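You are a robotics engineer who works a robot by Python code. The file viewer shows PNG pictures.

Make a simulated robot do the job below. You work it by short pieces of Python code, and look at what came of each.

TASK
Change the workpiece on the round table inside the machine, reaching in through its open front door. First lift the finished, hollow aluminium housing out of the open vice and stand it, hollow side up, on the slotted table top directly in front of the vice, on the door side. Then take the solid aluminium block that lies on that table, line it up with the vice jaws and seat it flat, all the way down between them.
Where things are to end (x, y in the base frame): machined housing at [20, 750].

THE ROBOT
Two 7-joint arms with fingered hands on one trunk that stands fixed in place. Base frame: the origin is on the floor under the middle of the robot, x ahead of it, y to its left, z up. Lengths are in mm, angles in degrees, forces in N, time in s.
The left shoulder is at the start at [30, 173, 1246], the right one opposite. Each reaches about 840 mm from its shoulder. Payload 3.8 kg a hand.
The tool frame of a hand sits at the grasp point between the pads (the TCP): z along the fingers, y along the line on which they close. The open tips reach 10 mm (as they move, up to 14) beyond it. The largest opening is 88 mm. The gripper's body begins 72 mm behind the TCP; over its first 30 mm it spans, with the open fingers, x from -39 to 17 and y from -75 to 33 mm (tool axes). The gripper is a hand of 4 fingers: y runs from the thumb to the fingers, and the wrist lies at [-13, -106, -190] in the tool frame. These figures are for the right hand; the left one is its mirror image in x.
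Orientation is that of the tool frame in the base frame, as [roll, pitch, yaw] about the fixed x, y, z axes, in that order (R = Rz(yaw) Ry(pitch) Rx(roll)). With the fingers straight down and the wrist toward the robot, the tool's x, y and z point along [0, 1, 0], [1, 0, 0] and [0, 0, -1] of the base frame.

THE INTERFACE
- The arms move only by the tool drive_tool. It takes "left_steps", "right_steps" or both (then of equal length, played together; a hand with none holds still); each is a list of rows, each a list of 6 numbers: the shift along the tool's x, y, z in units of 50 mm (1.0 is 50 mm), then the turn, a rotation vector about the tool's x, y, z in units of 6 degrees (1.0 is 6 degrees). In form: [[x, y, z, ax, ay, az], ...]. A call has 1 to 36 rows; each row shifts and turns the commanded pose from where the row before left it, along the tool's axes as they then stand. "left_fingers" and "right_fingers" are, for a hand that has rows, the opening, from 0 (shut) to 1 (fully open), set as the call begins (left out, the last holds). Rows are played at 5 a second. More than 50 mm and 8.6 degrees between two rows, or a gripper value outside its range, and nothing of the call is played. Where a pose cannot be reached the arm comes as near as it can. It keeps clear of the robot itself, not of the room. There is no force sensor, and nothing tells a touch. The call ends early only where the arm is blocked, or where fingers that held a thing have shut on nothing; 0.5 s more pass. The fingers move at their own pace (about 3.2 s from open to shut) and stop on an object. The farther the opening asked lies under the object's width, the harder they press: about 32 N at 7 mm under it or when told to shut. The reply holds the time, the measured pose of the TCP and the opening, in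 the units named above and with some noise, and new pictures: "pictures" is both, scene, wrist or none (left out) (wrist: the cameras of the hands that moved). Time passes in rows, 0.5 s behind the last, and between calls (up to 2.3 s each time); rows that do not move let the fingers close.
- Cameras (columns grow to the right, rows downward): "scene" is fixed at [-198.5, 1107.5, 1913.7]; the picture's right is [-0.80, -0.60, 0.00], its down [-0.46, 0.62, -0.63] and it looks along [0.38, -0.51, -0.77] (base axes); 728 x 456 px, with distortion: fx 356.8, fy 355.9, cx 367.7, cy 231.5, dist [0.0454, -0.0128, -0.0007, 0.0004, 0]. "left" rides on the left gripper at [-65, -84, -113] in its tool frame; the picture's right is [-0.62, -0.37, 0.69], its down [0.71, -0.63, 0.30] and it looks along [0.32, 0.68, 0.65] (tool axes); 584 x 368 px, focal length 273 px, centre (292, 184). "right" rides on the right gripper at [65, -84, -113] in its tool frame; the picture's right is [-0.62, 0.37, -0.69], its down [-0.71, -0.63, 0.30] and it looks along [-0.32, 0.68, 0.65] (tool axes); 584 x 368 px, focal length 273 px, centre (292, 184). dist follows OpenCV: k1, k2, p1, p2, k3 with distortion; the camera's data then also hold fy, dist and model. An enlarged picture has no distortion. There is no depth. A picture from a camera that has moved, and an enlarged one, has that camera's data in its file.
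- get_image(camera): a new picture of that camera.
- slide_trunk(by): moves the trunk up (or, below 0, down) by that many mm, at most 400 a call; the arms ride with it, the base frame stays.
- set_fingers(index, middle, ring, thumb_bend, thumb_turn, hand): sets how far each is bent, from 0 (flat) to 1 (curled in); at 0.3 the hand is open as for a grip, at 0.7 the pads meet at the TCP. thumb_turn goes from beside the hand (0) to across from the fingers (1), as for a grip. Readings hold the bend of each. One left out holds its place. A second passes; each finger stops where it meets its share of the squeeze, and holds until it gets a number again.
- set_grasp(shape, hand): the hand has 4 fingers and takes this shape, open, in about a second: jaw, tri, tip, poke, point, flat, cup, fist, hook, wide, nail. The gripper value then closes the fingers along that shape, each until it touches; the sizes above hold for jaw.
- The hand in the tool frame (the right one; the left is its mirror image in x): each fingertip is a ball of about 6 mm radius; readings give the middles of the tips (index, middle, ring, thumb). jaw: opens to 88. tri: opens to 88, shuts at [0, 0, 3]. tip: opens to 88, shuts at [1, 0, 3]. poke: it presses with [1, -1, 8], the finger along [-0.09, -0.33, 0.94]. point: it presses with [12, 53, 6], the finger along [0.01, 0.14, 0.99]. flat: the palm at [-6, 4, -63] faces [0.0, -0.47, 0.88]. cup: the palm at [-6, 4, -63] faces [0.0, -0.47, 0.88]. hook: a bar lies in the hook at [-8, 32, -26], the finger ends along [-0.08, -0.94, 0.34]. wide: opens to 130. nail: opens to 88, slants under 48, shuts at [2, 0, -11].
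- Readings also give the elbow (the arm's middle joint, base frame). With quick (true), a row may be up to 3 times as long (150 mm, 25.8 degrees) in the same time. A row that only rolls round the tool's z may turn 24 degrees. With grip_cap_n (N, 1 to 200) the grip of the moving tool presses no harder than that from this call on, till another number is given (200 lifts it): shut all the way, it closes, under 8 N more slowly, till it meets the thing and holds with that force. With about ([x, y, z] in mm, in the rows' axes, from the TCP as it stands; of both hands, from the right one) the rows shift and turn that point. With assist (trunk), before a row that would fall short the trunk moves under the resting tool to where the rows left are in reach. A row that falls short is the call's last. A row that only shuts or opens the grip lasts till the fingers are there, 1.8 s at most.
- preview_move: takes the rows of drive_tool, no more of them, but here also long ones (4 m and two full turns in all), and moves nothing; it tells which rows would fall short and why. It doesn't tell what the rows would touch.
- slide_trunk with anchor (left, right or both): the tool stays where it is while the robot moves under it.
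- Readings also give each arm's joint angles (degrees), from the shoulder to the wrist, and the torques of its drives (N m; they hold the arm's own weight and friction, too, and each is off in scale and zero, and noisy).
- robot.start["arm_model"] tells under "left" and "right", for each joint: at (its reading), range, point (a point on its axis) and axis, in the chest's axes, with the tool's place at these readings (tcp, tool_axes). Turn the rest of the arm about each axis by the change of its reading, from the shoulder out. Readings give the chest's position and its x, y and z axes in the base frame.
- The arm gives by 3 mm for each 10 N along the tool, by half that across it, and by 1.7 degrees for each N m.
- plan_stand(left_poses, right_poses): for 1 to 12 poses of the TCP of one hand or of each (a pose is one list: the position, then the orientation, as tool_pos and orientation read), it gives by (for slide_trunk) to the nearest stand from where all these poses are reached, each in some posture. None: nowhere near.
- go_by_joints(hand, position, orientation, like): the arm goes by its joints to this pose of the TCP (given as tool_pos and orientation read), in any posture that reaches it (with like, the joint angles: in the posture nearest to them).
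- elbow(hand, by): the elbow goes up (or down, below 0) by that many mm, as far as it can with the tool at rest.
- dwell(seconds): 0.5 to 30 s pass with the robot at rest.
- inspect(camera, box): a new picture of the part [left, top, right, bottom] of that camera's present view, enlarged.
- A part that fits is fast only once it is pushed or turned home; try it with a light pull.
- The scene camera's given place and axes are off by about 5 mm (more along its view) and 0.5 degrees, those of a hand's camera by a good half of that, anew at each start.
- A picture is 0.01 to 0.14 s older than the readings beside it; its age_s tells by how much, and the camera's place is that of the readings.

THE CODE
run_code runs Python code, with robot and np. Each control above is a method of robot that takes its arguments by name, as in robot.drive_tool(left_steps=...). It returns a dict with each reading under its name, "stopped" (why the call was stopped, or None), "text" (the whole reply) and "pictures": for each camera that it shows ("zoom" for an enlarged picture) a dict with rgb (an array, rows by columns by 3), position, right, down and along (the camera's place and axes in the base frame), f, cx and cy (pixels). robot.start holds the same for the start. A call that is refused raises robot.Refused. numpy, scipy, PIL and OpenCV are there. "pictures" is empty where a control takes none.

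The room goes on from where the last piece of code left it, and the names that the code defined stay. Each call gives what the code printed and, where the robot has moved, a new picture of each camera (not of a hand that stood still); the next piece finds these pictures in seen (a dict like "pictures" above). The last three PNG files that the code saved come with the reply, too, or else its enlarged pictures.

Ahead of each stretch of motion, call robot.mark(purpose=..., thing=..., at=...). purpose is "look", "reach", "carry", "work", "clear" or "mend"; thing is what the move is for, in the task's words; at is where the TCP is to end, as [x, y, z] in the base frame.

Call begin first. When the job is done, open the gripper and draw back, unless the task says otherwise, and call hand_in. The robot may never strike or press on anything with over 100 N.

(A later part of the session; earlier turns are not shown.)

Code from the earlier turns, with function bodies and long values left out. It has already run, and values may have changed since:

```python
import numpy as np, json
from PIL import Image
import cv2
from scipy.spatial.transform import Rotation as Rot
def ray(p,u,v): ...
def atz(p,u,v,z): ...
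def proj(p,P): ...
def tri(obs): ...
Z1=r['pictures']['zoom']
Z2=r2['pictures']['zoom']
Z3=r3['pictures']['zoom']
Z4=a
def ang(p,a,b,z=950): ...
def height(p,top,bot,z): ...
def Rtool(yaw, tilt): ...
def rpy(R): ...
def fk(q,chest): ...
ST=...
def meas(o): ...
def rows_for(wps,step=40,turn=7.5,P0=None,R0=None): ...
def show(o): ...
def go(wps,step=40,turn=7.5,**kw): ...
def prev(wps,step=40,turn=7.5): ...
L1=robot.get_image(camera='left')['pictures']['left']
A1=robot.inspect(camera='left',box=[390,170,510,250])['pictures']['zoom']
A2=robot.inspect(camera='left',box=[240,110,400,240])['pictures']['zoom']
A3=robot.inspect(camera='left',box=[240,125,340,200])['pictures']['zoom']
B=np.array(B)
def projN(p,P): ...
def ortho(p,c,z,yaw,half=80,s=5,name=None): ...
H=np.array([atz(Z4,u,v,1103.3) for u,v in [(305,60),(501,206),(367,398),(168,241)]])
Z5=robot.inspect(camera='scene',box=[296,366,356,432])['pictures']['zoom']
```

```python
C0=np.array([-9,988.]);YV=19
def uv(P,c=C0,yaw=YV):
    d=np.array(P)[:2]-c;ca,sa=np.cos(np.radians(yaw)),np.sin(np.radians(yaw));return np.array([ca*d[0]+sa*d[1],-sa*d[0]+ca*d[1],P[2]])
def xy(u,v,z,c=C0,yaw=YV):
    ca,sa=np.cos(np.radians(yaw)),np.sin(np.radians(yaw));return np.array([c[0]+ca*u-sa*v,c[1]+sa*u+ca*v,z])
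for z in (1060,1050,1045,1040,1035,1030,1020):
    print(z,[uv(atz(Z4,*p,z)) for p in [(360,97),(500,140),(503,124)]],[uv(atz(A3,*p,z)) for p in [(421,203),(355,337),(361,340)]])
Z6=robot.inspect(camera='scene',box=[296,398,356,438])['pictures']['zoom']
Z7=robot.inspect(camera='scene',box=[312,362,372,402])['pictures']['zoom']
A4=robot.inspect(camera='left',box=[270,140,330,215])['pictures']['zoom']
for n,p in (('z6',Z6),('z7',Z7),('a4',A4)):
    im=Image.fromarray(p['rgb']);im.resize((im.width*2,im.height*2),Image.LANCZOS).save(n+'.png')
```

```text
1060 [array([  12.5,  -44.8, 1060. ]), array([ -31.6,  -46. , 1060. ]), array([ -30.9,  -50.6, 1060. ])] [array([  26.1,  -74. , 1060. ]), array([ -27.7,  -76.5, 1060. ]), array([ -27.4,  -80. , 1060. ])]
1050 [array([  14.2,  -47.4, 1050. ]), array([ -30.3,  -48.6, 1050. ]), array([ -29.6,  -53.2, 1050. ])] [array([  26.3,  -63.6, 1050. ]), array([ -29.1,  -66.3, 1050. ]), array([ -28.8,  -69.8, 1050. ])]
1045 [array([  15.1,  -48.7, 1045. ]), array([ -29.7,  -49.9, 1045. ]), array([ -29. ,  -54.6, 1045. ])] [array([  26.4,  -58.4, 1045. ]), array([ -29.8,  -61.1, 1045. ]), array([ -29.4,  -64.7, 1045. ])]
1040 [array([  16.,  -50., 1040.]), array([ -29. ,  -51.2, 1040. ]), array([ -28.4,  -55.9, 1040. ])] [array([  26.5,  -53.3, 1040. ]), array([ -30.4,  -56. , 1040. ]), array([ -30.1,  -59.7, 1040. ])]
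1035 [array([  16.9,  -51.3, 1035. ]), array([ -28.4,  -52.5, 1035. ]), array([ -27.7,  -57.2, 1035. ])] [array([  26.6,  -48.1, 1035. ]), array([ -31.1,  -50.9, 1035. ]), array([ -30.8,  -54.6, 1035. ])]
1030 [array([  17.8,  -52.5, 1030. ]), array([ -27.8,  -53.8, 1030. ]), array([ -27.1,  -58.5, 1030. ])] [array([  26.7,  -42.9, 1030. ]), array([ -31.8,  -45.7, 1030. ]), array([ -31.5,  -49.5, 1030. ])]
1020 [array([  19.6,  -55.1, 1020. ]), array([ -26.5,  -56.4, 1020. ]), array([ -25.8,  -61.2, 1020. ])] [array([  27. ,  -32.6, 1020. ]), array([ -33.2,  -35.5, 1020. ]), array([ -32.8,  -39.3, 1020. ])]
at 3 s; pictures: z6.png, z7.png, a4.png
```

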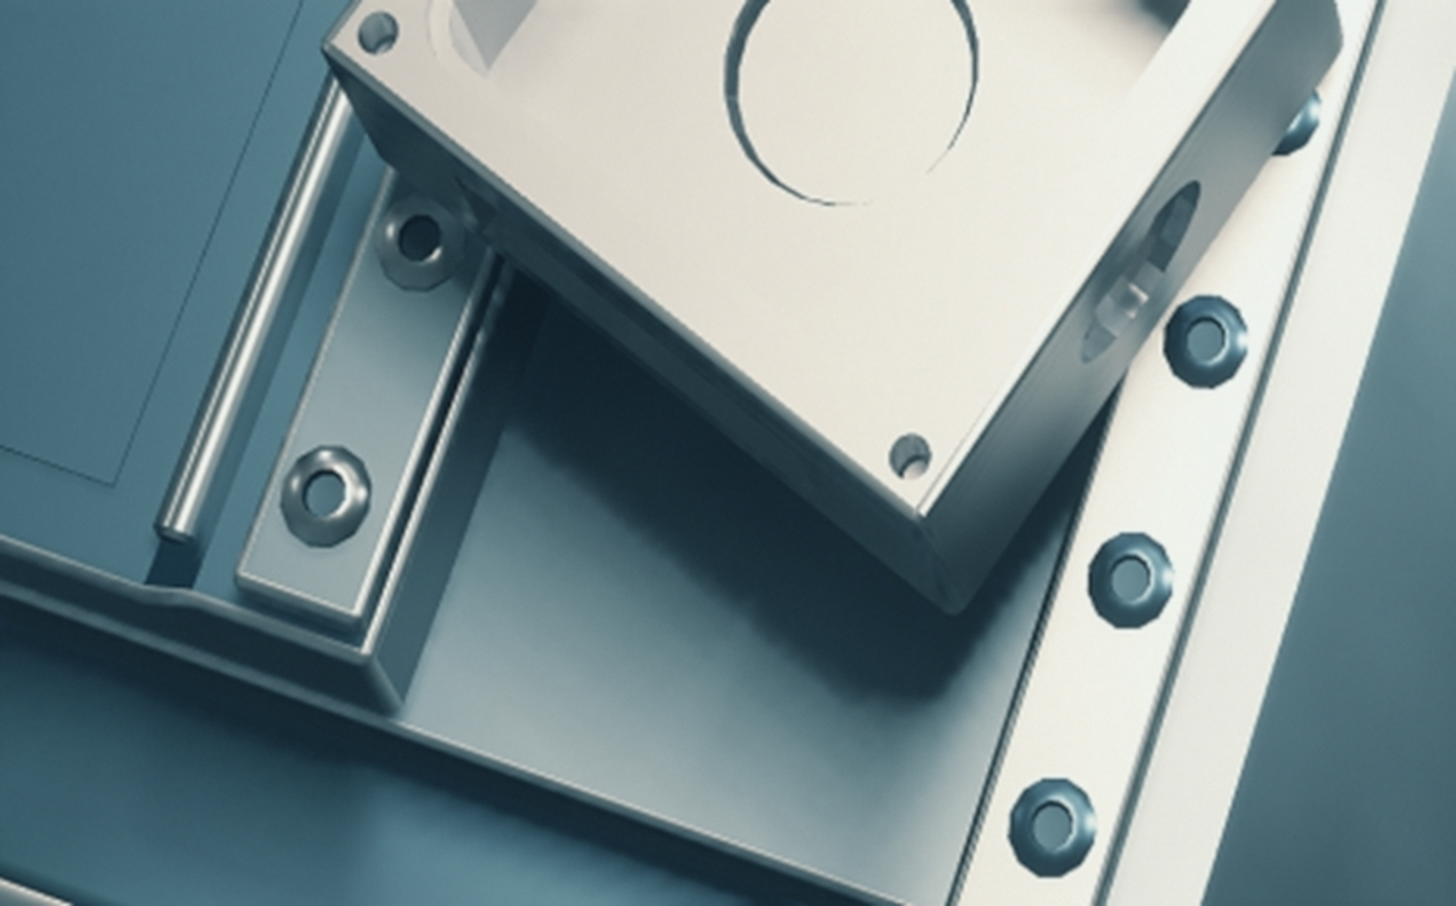

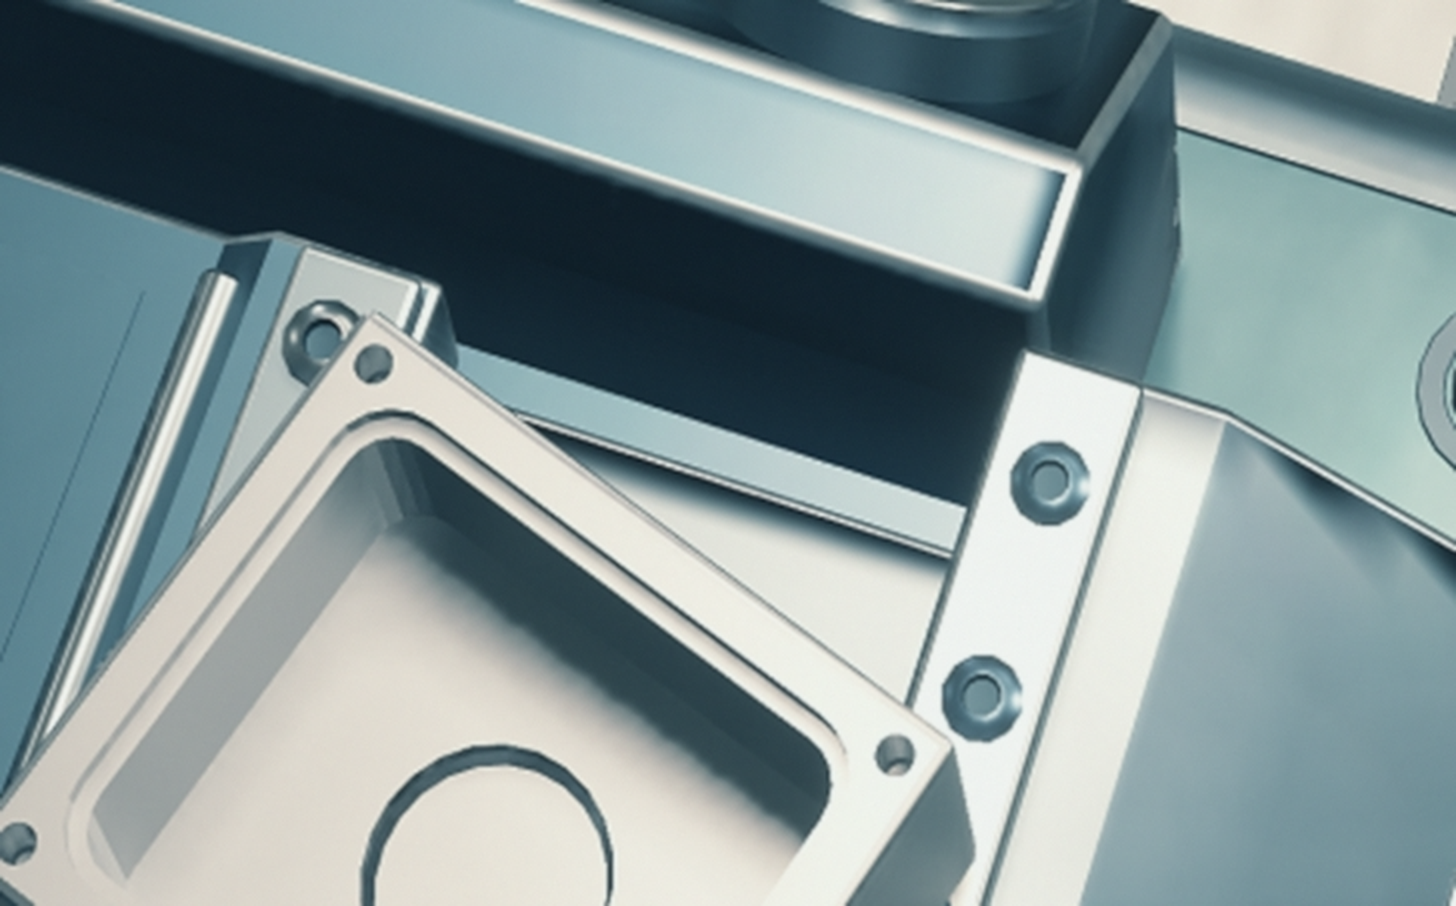

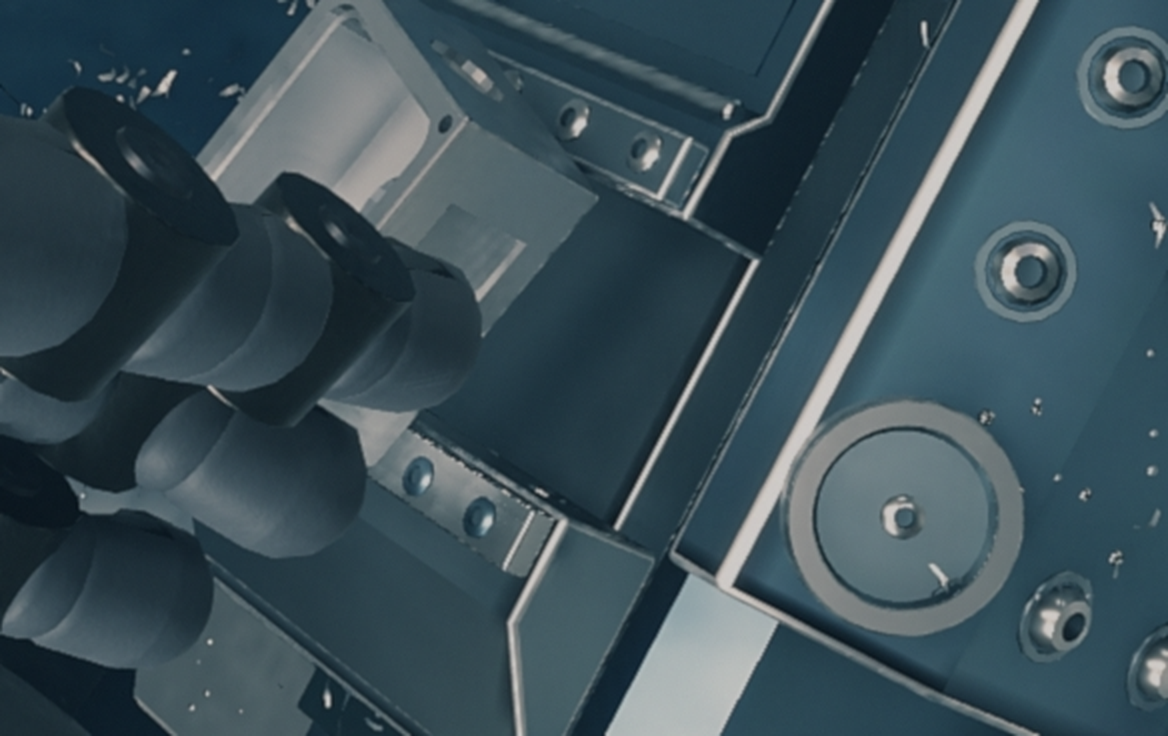

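```python
def U(p,u,v,z,s=2): return uv(atz(p,(u+.5)/s-.5,(v+.5)/s-.5,z))
print('+x jaw bottom',U(Z6,403,708,1035),U(Z6,505,420,1035),U(Z7,459,343,1035))
print('+x jaw top',U(Z6,374,655,1060),U(Z6,500,290,1060),U(Z7,441,288,1060))
print('+x strip',U(Z6,360,618,1067),U(Z7,421,282,1067))
print('-x jaw',U(Z6,948,904,1060),U(Z6,1098,435,1060),U(Z7,1020,352,1060),U(Z7,905,708,1060))
print('hand +x jaw',U(A4,688,220,1060),U(A4,757,260,1035),U(A4,662,198,1067))
print('hand -x jaw',U(A4,563,519,1060),U(A4,655,558,1035),U(A4,535,511,1067))
print('bar top corners',uv(tri([(A4,672/2,555/2),(Z7,1038/2,303/2)])[0]),uv(tri([(A4,724/2,588/2),(Z7,1080/2,165/2)])[0]))
print('strip corner',uv(tri([(A4,662/2,198/2),(Z7,421/2,282/2)])[0]),uv(tri([(A4,535/2,511/2),(Z7,1026/2,350/2)])[0]))
print('jaw corner',uv(tri([(A4,688/2,220/2),(Z7,441/2,288/2)])[0]),uv(tri([(A4,757/2,260/2),(Z7,459/2,343/2)])[0]))
ortho(Z1,(20,880),886,0,half=200,s=2.5,name='o3.png');
Z8=robot.inspect(camera='scene',box=[200,280,520,456])['pictures']['zoom']
Image.fromarray(Z8['rgb']).resize((1456,906),Image.LANCZOS).save('z8.png')
A5=robot.inspect(camera='left',box=[230,70,530,360])['pictures']['zoom']
Image.fromarray(A5['rgb']).resize((1168,736),Image.LANCZOS).save('a5.png')
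```

```text
+x jaw bottom [  25.3   56.8 1035. ] [  25.8   30.9 1035. ] [  27.4  -56.5 1035. ]
+x jaw top [  24.9   56.9 1060. ] [  25.9   24.7 1060. ] [  26.3  -54.4 1060. ]
+x strip [  26.    55.5 1067. ] [  27.1  -52.4 1067. ]
-x jaw [ -32.9   59.6 1060. ] [ -32.4   19.1 1060. ] [ -31.5  -66.3 1060. ] [ -31.9  -30.9 1060. ]
hand +x jaw [  27.8  -55.8 1060. ] [  27.6  -51.3 1035. ] [  29.1  -54.4 1067. ]
hand -x jaw [ -31.5  -64.  1060. ] [ -31.5  -65.1 1035. ] [ -32.2  -63.9 1067. ]
bar top corners [ -28.9  -76.3 1042.5] [ -28.6  -91.1 1041.8]
strip corner [  28.3  -52.8 1065.2] [ -32.6  -64.5 1067.3]
jaw corner [  27.2  -54.7 1058.6] [  27.   -55.4 1038.7]
at 3 s; pictures: o3.png, z8.png, a5.png
```

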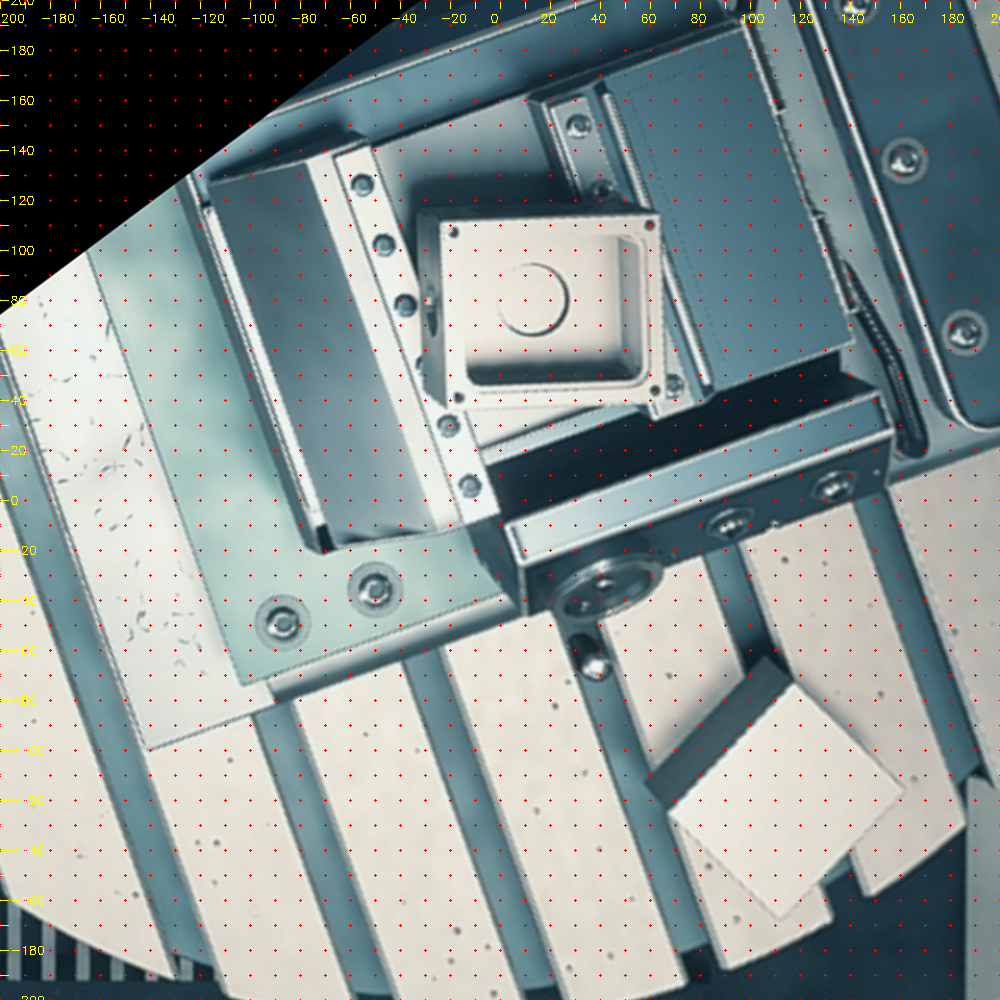

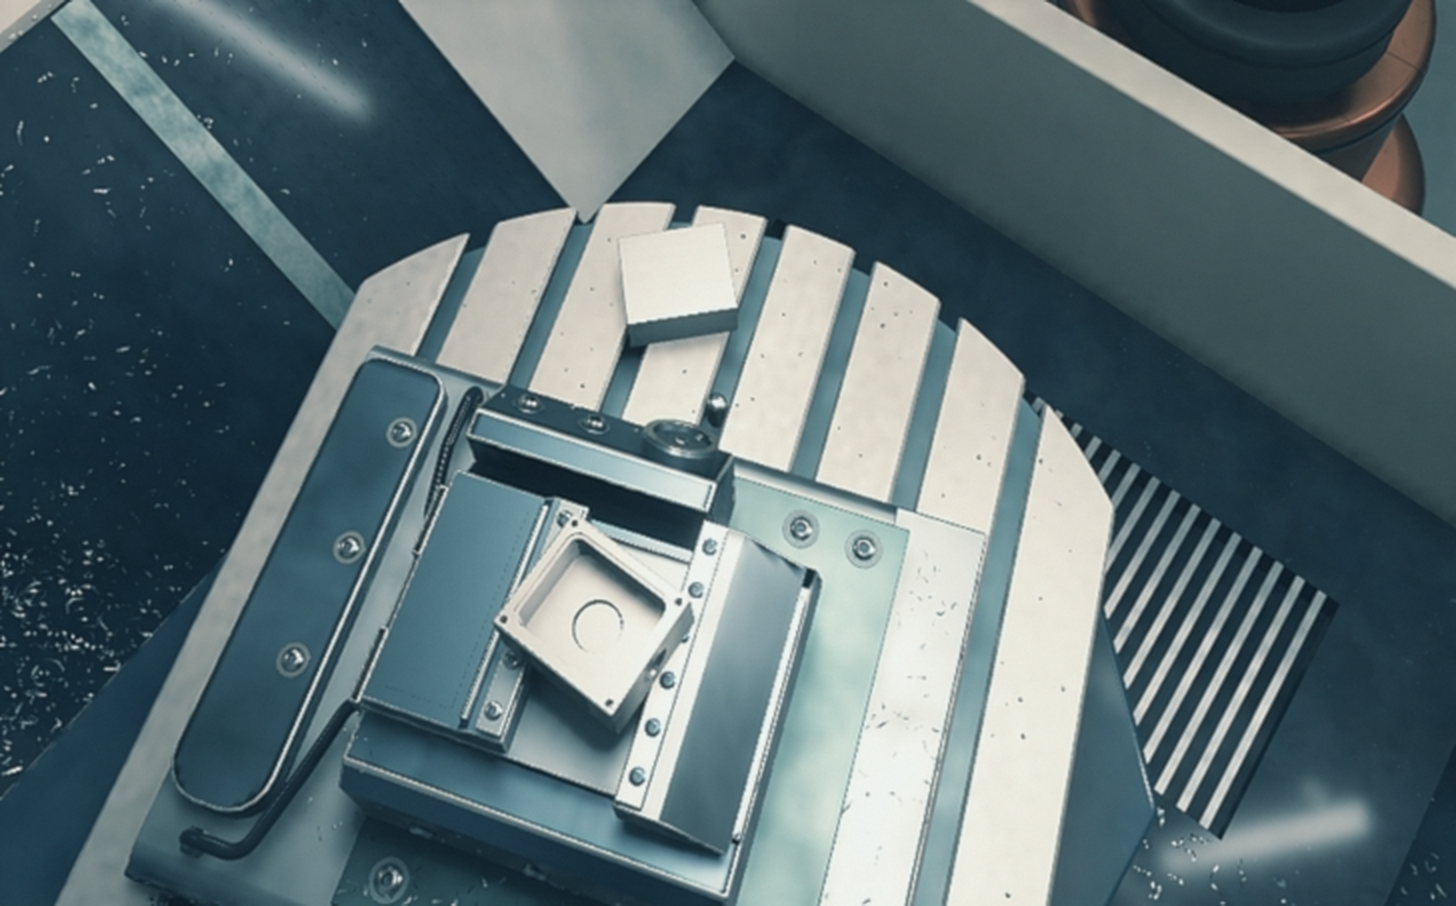

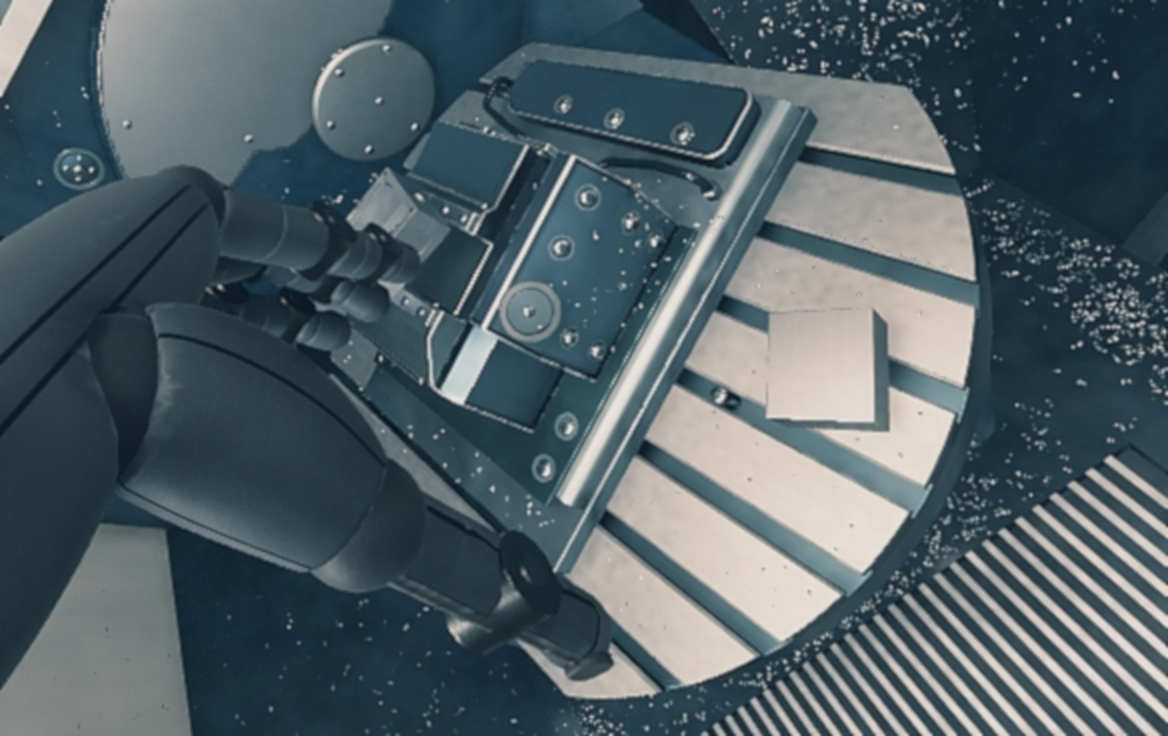

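```python
Z9=robot.inspect(camera='scene',box=[326,306,376,344])['pictures']['zoom']
A6=robot.inspect(camera='left',box=[415,185,485,245])['pictures']['zoom']
i1=ortho(Z9,(124,772),921,46,half=50,s=8,name='o1.png');i2=ortho(A6,(124,772),921,46,half=50,s=8,name='o2.png')
i3=ortho(Z5,(-9.8,987.5),1103,2,half=50,s=8,name='o3.png')
```

```text
at 3 s; pictures: o1.png, o2.png, o3.png
```

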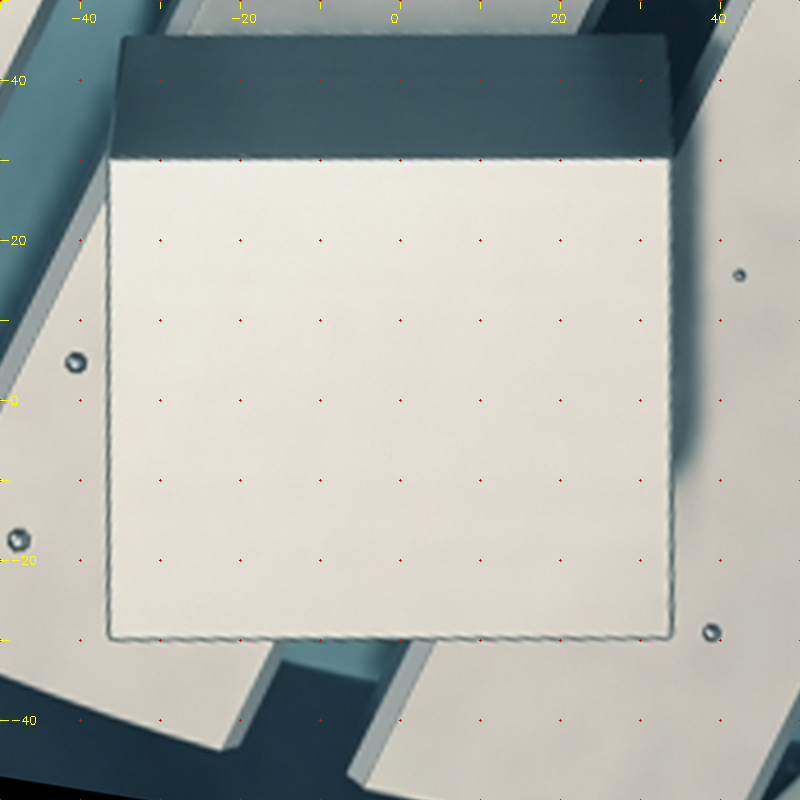

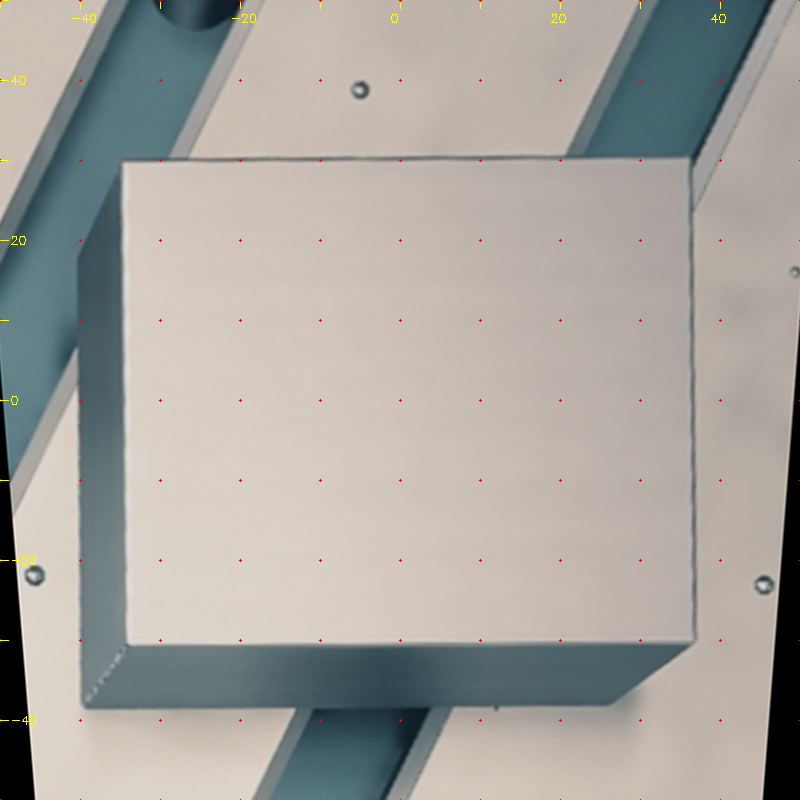

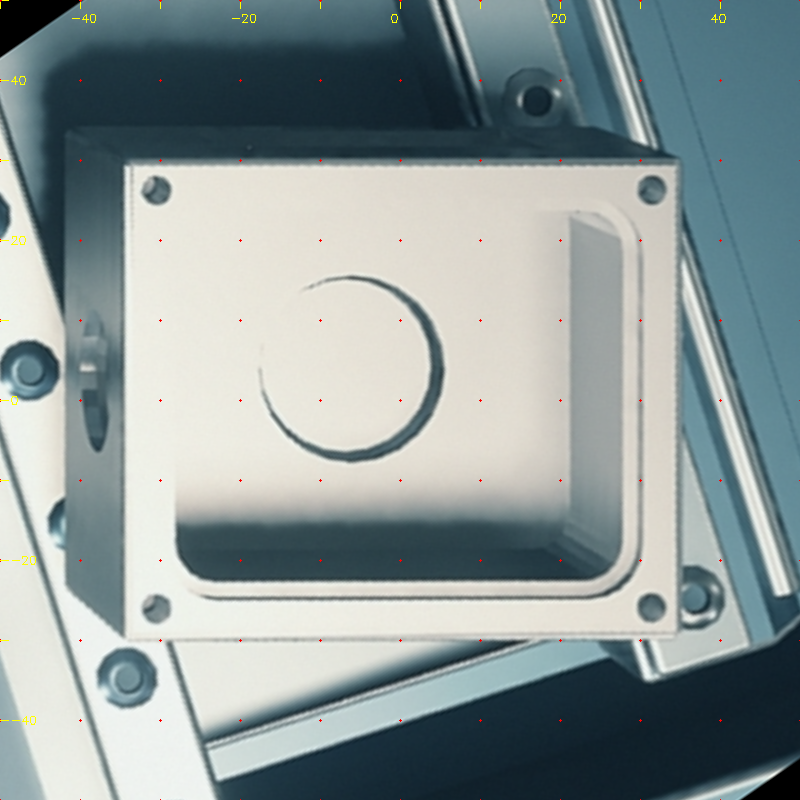

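```python
ST['P'],_=meas(ST['o']); 
g=robot.get_image(camera='left');print(g['text'])
ST['P']=np.array([80,680,1285.])
SH=np.array([30.2,174.3,1244.4])
def wrist(P,R): return np.array(P)+R@np.array([12.5,-106,-190])
def pv(P,R):
    P0,R0=ST['P'],ST['R']
    row=[float(x) for x in np.r_[R0.T@(np.array(P)-P0)/50,np.degrees(Rot.from_matrix(R0.T@R).as_rotvec())/6]]
    return robot.preview_move(left_steps=[row])['text']
for t in (15,20,25,30):
    P=[-9,961,1092];R=Rtool(92,t);print('wall',t,round(np.linalg.norm(wrist(P,R)-SH)),pv(P,R).split('left fingertips')[0])
def Rside(head,pitch):
    # fingers point along heading, pitched down; thumb on the right
    h=np.radians(head);p=np.radians(pitch)
    z=np.array([np.cos(h)*np.cos(p),np.sin(h)*np.cos(p),-np.sin(p)]);y=np.array([-np.sin(h),np.cos(h),0]);return np.array([np.cross(y,z),y,z]).T
for head,p in ((92,10),(85,20),(82,30),(80,40)):
    P=[-9,975,1094];R=Rside(head,p);print('side',head,p,round(np.linalg.norm(wrist(P,R)-SH)),pv(P,R).split('left fingertips')[0])
```

```text
taken
wall 15 636 left hand would fall short: row 1 (row 1: the arm is stretched; short by 18.0 mm and 1.0 degrees; no clear posture reaches the last pose from here; with assist the robot looks for a place from which the rows are in reach)

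wall 20 624 every row is in reach

wall 25 612 every row is in reach

wall 30 603 every row is in reach

side 92 10 633 left hand would fall short: row 1 (row 1: the arm is stretched; short by 7.0 mm and 2.0 degrees; the last pose is in reach with the trunk moved by -100.0 mm; with assist the robot looks for a place from which the rows are in reach)

side 85 20 619 every row is in reach

side 82 30 622 every row is in reach

side 80 40 633 left hand would fall short: row 1 (row 1: the arm is stretched; short by 11.0 mm and 2.0 degrees; no clear posture reaches the last pose from here; with assist the robot looks for a place from which the rows are in reach)
at 3 s; pictures: scene
```

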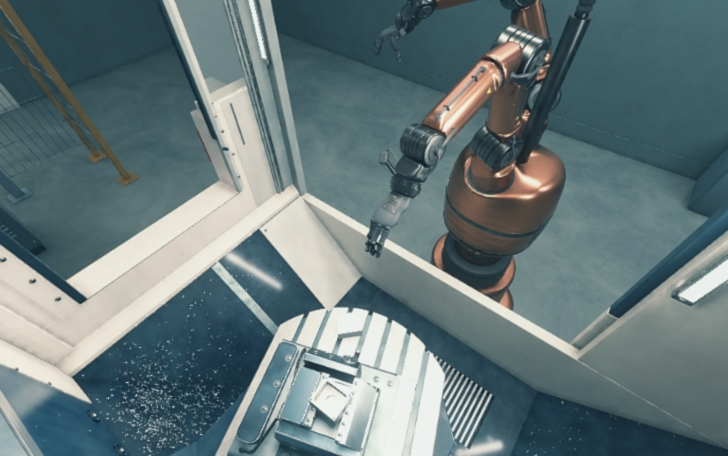

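```python
robot.mark(purpose='reach',thing='finished aluminium housing',at=[15,880,1170])
o=go([([15,880,1170],Rtool(92,18))])
L2=robot.get_image(camera='left')['pictures']['left']
c=proj(L2,[-5,970,1070]);print(c)
B1=robot.inspect(camera='left',box=[int(c[0]-110),int(c[1]-70),int(c[0]+110),int(c[1]+70)])['pictures']['zoom']
def up(p,n,s=2):
    im=Image.fromarray(p['rgb']);im.resize((im.width*s,im.height*s),Image.LANCZOS).save(n)
up(B1,'b1.png')
```

```text
stopped None
clock 4.8
left_tool_pos [17.4, 880.4, 1170.8]
left_orientation [161.8, 0.1, -177.9]
left_opening 87.7
left_bend [0.3, 0.3, 0.3, 0.3, 0.97]
left_fingertips [[-5.0, 48.8, 2.3], [8.6, 50.7, 2.8], [23.2, 49.9, 0.4], [0.1, -49.9, 0.5]]
left_joint angles [90.8, 29.6, -2.6, 68.7, 13.8, 6.8, -12.0]
left_joint torques [0.29, -12.51, 0.0, -6.47, 0.04, -0.95, 0.06]
left_elbow [25.8, 441.6, 1426.5]
chest position [0.2, -0.6, 1245.9]
rows 6 err [2.4 0.4 0.8] [ 0.2 -0.1  0.1]
[351.9 227.3]
at 5 s; pictures: scene, left, b1.png
```

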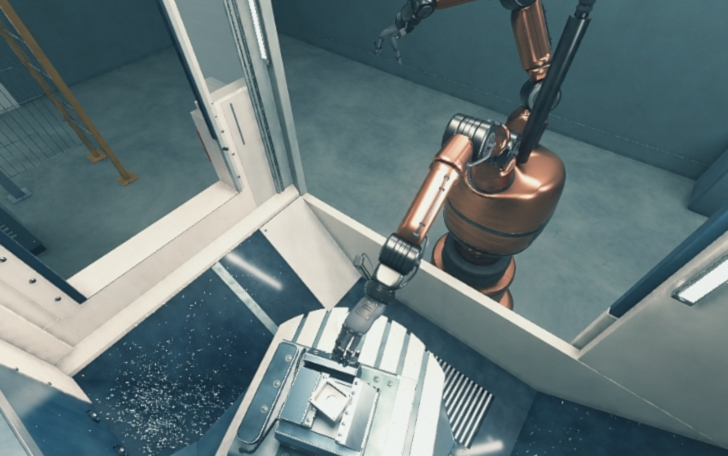

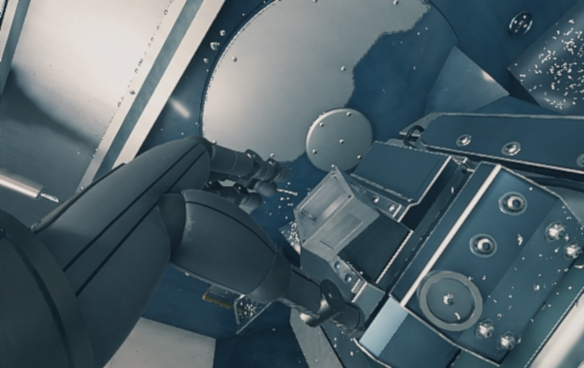

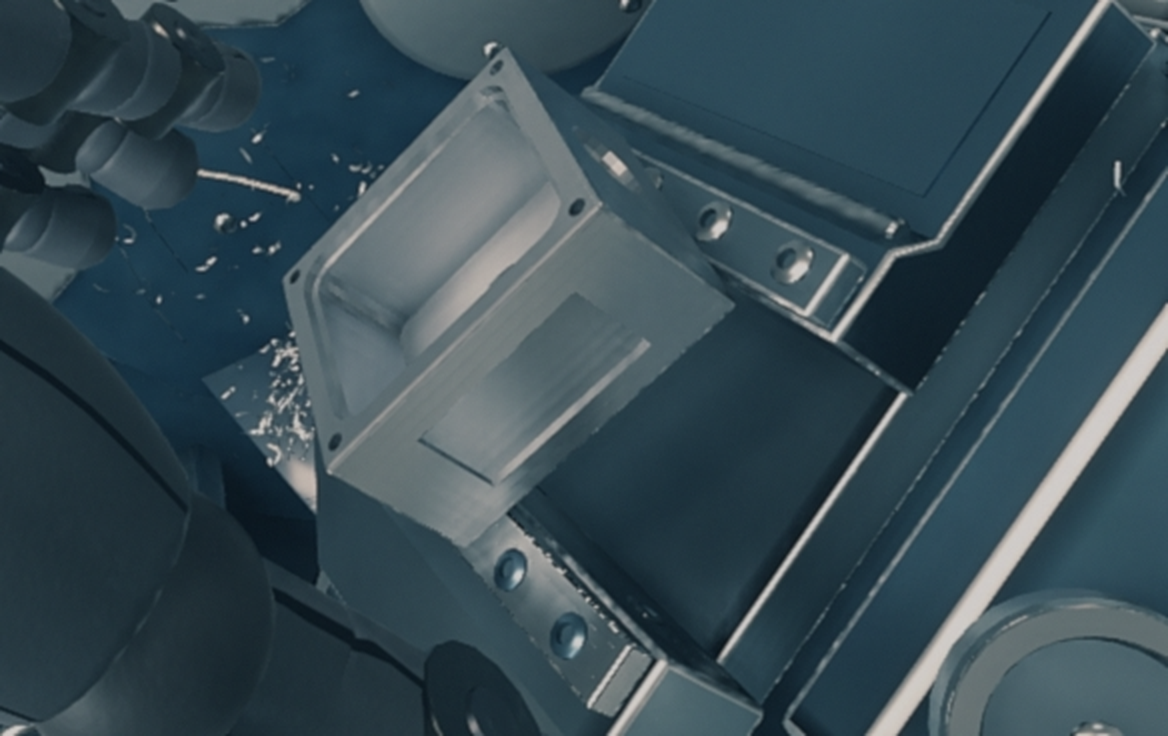

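```python
from scipy.optimize import least_squares
def h2(u,v): return ((u+.5)/2-.5,(v+.5)/2-.5)
OBS={
'h++':[(Z5,*h2(516,459)),(A3,221,66),(B1,*h2(496,67))],
'h+-':[(Z5,*h2(734,167)),(A4,*h2(446,124)),(B1,*h2(576,207))],
'h--':[(Z5,*h2(1050,406)),(B1,*h2(334,442))],
'h-+':[(Z5,*h2(838,715)),(B1,*h2(294,276))],
'sL1':[(Z7,*h2(322,336)),(A4,*h2(645,151)),(B1,*h2(790,262))],
'sR1':[(Z7,*h2(1049,480)),(A4,*h2(479,516)),(B1,*h2(566,635))],
'sR2':[(Z7,*h2(981,695)),(A4,*h2(417,476)),(B1,*h2(508,569))],
'stripL':[(Z7,*h2(421,282)),(A4,*h2(660,196)),(B1,*h2(810,314))],
'stripR':[(Z7,*h2(1026,350)),(A4,*h2(535,511)),(B1,*h2(633,646))],
'jawL':[(Z7,*h2(438,285)),(A4,*h2(686,218)),(B1,*h2(834,338))],
'jawLb':[(A4,*h2(757,260)),(B1,*h2(912,392))],
'jawR':[(A4,*h2(563,519)),(B1,*h2(663,661))],
'jawRb':[(A4,*h2(655,558)),(B1,*h2(762,712))],
'bar':[(Z7,*h2(1038,303)),(A4,*h2(672,555)),(B1,*h2(787,720))],
'b0':[(A1,373,96),(Z3,227,86)],'b1':[(A1,375,305),(Z3,359,67)],'b2':[(A1,181,296),(Z3,376,173)],'b3':[(A1,186,107),(Z3,239,194)],
'd0':[(A1,158,215),(Z3,311,253)],'d1':[(A1,348,74),(Z3,196,149)],'d2':[(A1,167,58),(Z3,184,270)],'d3':[(A1,92,314),(Z3,395,286)],
}
def is_scene(p): return abs(p['position'][2]-1913.7)<1
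def corr(p,x):
    k=x[:6] if is_scene(p) else x[6:12]
    M=np.array([p['right'],p['down'],p['along']],float).T
    M2=M@Rot.from_rotvec(np.radians(k[3:])).as_matrix()
    q=dict(p);q['position']=p['position']+M@k[:3];q['right'],q['down'],q['along']=M2.T;return q
def BA(OBS,extra=None):
    names=list(OBS);X0=np.array([tri(OBS[n])[0] for n in names])
    def res(x):
        X=dict(zip(names,x[12:].reshape(-1,3)));r=list(x[:12]/np.array([3,3,6,.3,.3,.3,2,2,3,.2,.2,.2]))
        for n in names:
            for p,u,v in OBS[n]:
                o_,d=ray(corr(p,x),u,v);e=X[n]-o_;r+=list((e-d*(e@d))/0.4)
        for grp in (['h++','h+-','h--','h-+'],['b0','b1','b2','b3'],['d0','d1','d2','d3']):
            z=np.array([X[g][2] for g in grp]);r+=list((z-z.mean())/.4)
        if extra: r+=list(extra(x,X))
        return np.array(r)
    s=least_squares(res,np.r_[np.zeros(12),X0.ravel()]);return s.x[:12],dict(zip(names,s.x[12:].reshape(-1,3))),s.cost
CX,X,cost=BA(OBS);print(np.round(CX,2).tolist(),cost)
for n in X: print(n,X[n],uv(X[n]))
print(np.linalg.norm(X['b0']-X['b1']),np.linalg.norm(X['b1']-X['b2']),np.linalg.norm(X['h+-']-X['h--']),np.linalg.norm(X['h+-']-X['h++']))
Z10=robot.inspect(camera='scene',box=[315,325,380,375])['pictures']['zoom']
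Pm,Rm=meas(o)
def overlay(p,pts,name,s=2,rad=6,lines=()):
    im=cv2.resize(np.ascontiguousarray(p['rgb']),None,fx=s,fy=s,interpolation=cv2.INTER_CUBIC);q=corr(p,CX)
    f=lambda P:tuple(int(round(t)) for t in (proj(q,P)+.5)*s-.5)
    for P in pts:
        rr=rad*p['f']*s/((P-q['position'])@q['along']);cv2.circle(im,f(P),int(rr),(255,0,0),1)
    for a,b in lines: cv2.line(im,f(a),f(b),(255,255,0),1)
    Image.fromarray(im).save(name)
def tips(o):
    Pm,Rm=meas(o);return [Pm+Rm@np.array(t) for t in o['left_fingertips']]
overlay(Z10,tips(o),'t1.png');overlay(L2,tips(o),'t2.png')
```

```text
[1.95, -1.86, 8.61, 0.3, -0.24, -0.33, 0.29, 0.45, -1.14, 0.06, -0.18, -0.07] 14.640927763443825
h++ [  23.  1007.2 1110.6] [  36.5    7.8 1110.6]
h+- [  25.1  955.9 1110.8] [  21.8  -41.5 1110.8]
h-- [ -36.4  953.8 1111.6] [ -37.   -23.4 1111.6]
h-+ [ -38.4 1005.1 1111.6] [ -22.2   25.7 1111.6]
sL1 [  40.4  950.6 1075.3] [  34.6  -51.5 1075.3]
sR1 [ -25.3  918.4 1077.1] [ -38.1  -60.5 1077.1]
sR2 [ -32.5  937.8 1077.2] [ -38.5  -39.8 1077.2]
stripL [  37.2  940.7 1073.6] [  28.3  -59.8 1073.6]
stripR [ -15.4  909.9 1075.5] [ -31.5  -71.8 1075.5]
jawL [  36.9  938.6 1067.7] [  27.4  -61.6 1067.7]
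jawLb [  38.1  934.5 1051. ] [  27.1  -65.9 1051. ]
jawR [ -13.1  906.8 1072.1] [ -30.4  -75.4 1072.1]
jawRb [ -13.8  907.9 1045.8] [ -30.7  -74.2 1045.8]
bar [  -8.   900.2 1051.5] [ -27.7  -83.3 1051.5]
b0 [170.5 772.8 934.8] [  99.7 -262.   934.8]
b1 [122.5 722.7 934.8] [  38.  -293.6  934.8]
b2 [ 79.8 763.4 934.7] [  10.9 -241.3  934.7]
b3 [127.6 813.7 934.7] [  72.4 -209.3  934.7]
d0 [ 89.6 805.3 899.6] [  33.8 -204.8  899.6]
d1 [173.1 798.3 899.7] [ 110.4 -238.7  899.7]
d2 [135.2 851.1 899.6] [  91.8 -176.4  899.6]
d3 [ 45.  793.  899.6] [ -12.4 -202.   899.6]
69.36423744928018 58.98083657277789 61.56105560657402 51.39733045773362
at 5 s; pictures: t1.png, t2.png
```

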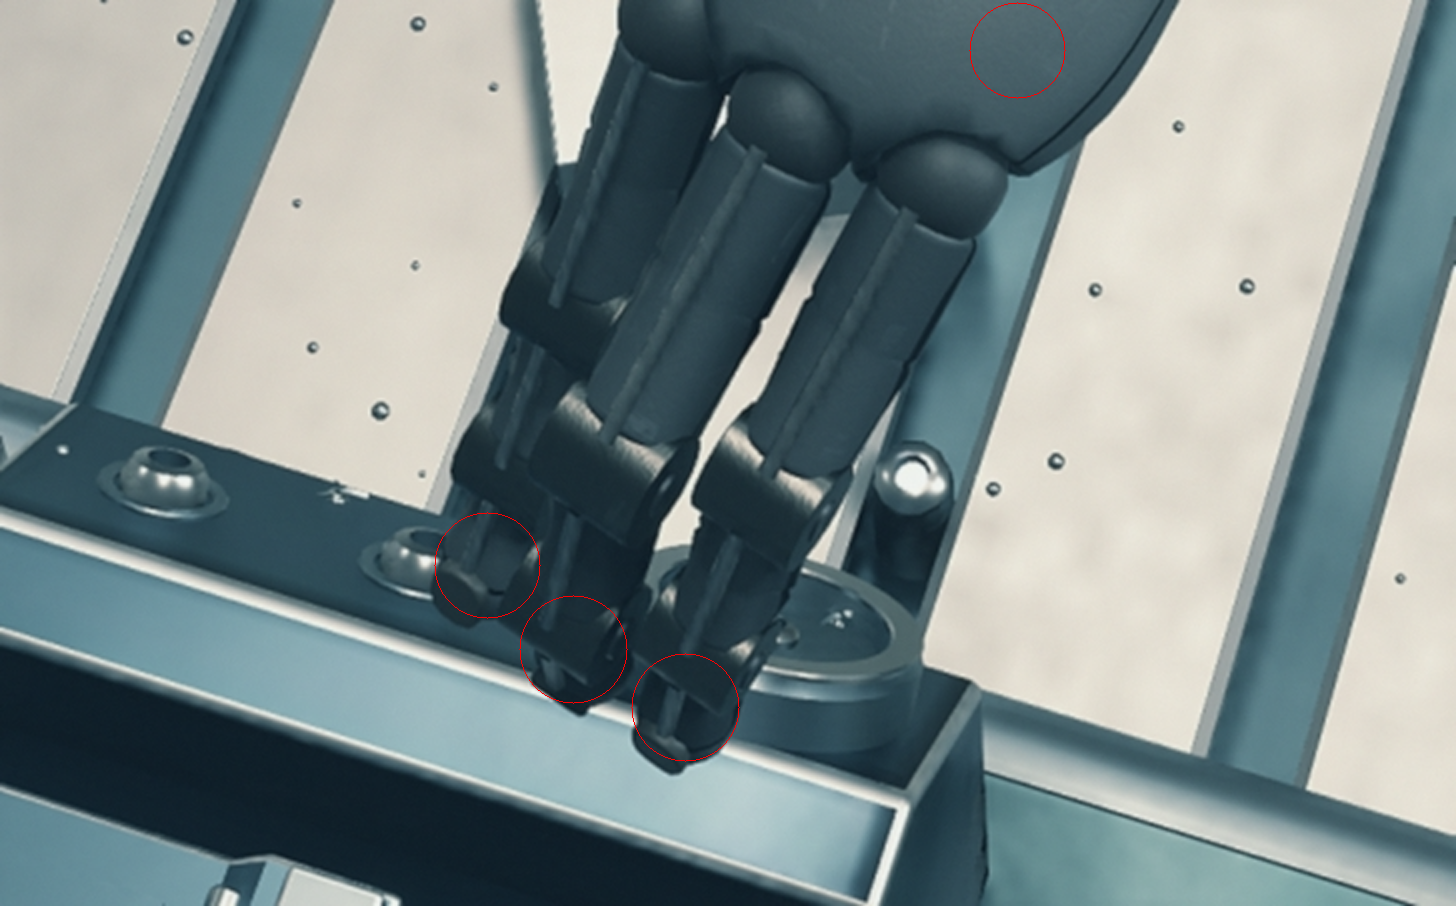

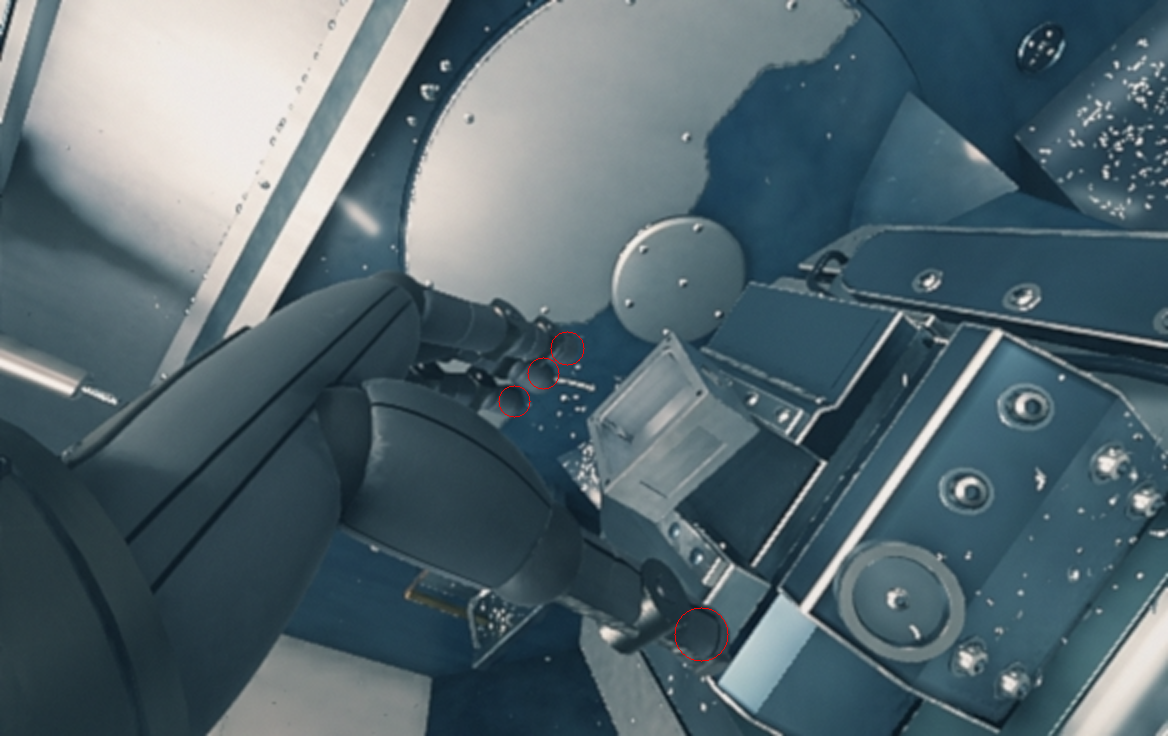

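```python
T2=tips(o)
def extra(x,X):
    r=[(np.linalg.norm(X['b0']-X['b1'])-70.2)/.3,(np.linalg.norm(X['b2']-X['b3'])-70.2)/.3,(np.linalg.norm(X['b1']-X['b2'])-60)/.3,(np.linalg.norm(X['b0']-X['b3'])-60)/.3,
       (np.linalg.norm(X['h+-']-X['h--'])-62)/.3,(np.linalg.norm(X['h+-']-X['h++'])-52)/.3]
    for P,px in zip(T2[:3],[(482,575),(572,660),(683,717)]):
        o_,d=ray(corr(Z10,x),*h2(*px));e=P-o_;r+=list((e-d*(e@d))/1.5)
    for P,px in zip(T2,[(563,346),(540,374),(510,399),(701,636)]):
        o_,d=ray(corr(L2,x),*h2(*px));e=P-o_;r+=list((e-d*(e@d))/1.5)
    return r
CX,X,cost=BA(OBS,extra);print(np.round(CX,2).tolist(),cost)
for n in X: print(n,X[n],uv(X[n]))
print(np.linalg.norm(X['b0']-X['b1']),np.linalg.norm(X['b1']-X['b2']),np.linalg.norm(X['h+-']-X['h--']),np.linalg.norm(X['h+-']-X['h++']))
HC=np.mean([X[k] for k in ('h++','h+-','h--','h-+')],0);print(HC)
B2=robot.inspect(camera='left',box=[370,190,430,240])['pictures']['zoom']
B3=robot.inspect(camera='left',box=[330,255,395,305])['pictures']['zoom']
up(B2,'b2.png');up(B3,'b3.png')
ortho(corr(B1,CX),HC[:2],X['stripR'][2],19.7,half=70,s=6,name='o1.png');
```

```text
[2.52, -3.96, 5.82, 0.26, -0.26, -0.33, 1.06, 0.59, -2.89, 0.02, -0.07, -0.07] 19.13984305250087
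h++ [  23.7 1007.2 1109. ] [  37.2    7.5 1109. ]
h+- [  25.9  955.3 1109.4] [  22.4  -42.3 1109.4]
h-- [ -36.   953.3 1110.1] [ -36.9  -24.  1110.1]
h-+ [ -38.  1004.9 1110. ] [ -21.9   25.4 1110. ]
sL1 [  41.3  950.1 1073.5] [  35.2  -52.2 1073.5]
sR1 [ -24.9  917.7 1075.3] [ -37.9  -61.3 1075.3]
sR2 [ -32.1  937.3 1075.4] [ -38.3  -40.4 1075.4]
stripL [  38.1  940.2 1071.8] [  28.9  -60.5 1071.8]
stripR [ -14.9  909.1 1073.8] [ -31.3  -72.6 1073.8]
jawL [  37.8  938.1 1065.9] [  28.   -62.4 1065.9]
jawLb [  39.2  933.  1050.1] [  27.7  -67.7 1050.1]
jawR [ -12.2  905.3 1071.2] [ -29.9  -77.1 1071.2]
jawRb [ -12.9  906.4 1044.8] [ -30.2  -75.9 1044.8]
bar [  -7.5  899.4 1049.5] [ -27.4  -84.3 1049.5]
b0 [172.3 771.4 932.1] [ 100.9 -263.8  932.1]
b1 [123.9 720.8 932.1] [  38.6 -295.9  932.1]
b2 [ 80.6 762.1 932. ] [  11.2 -242.8  932. ]
b3 [129.  812.7 932. ] [  73.4 -210.6  932. ]
d0 [ 90.8 804.1 896.6] [  34.5 -206.4  896.6]
d1 [174.8 797.  896.8] [ 111.6 -240.4  896.8]
d2 [136.6 850.1 896.6] [  92.8 -177.8  896.6]
d3 [ 45.9 791.7 896.7] [ -12.  -203.5  896.7]
70.05705718847058 59.77547824672522 61.990818015619645 51.905973580495186
[  -6.1  980.2 1109.6]
at 5 s; pictures: b2.png, b3.png, o1.png
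```

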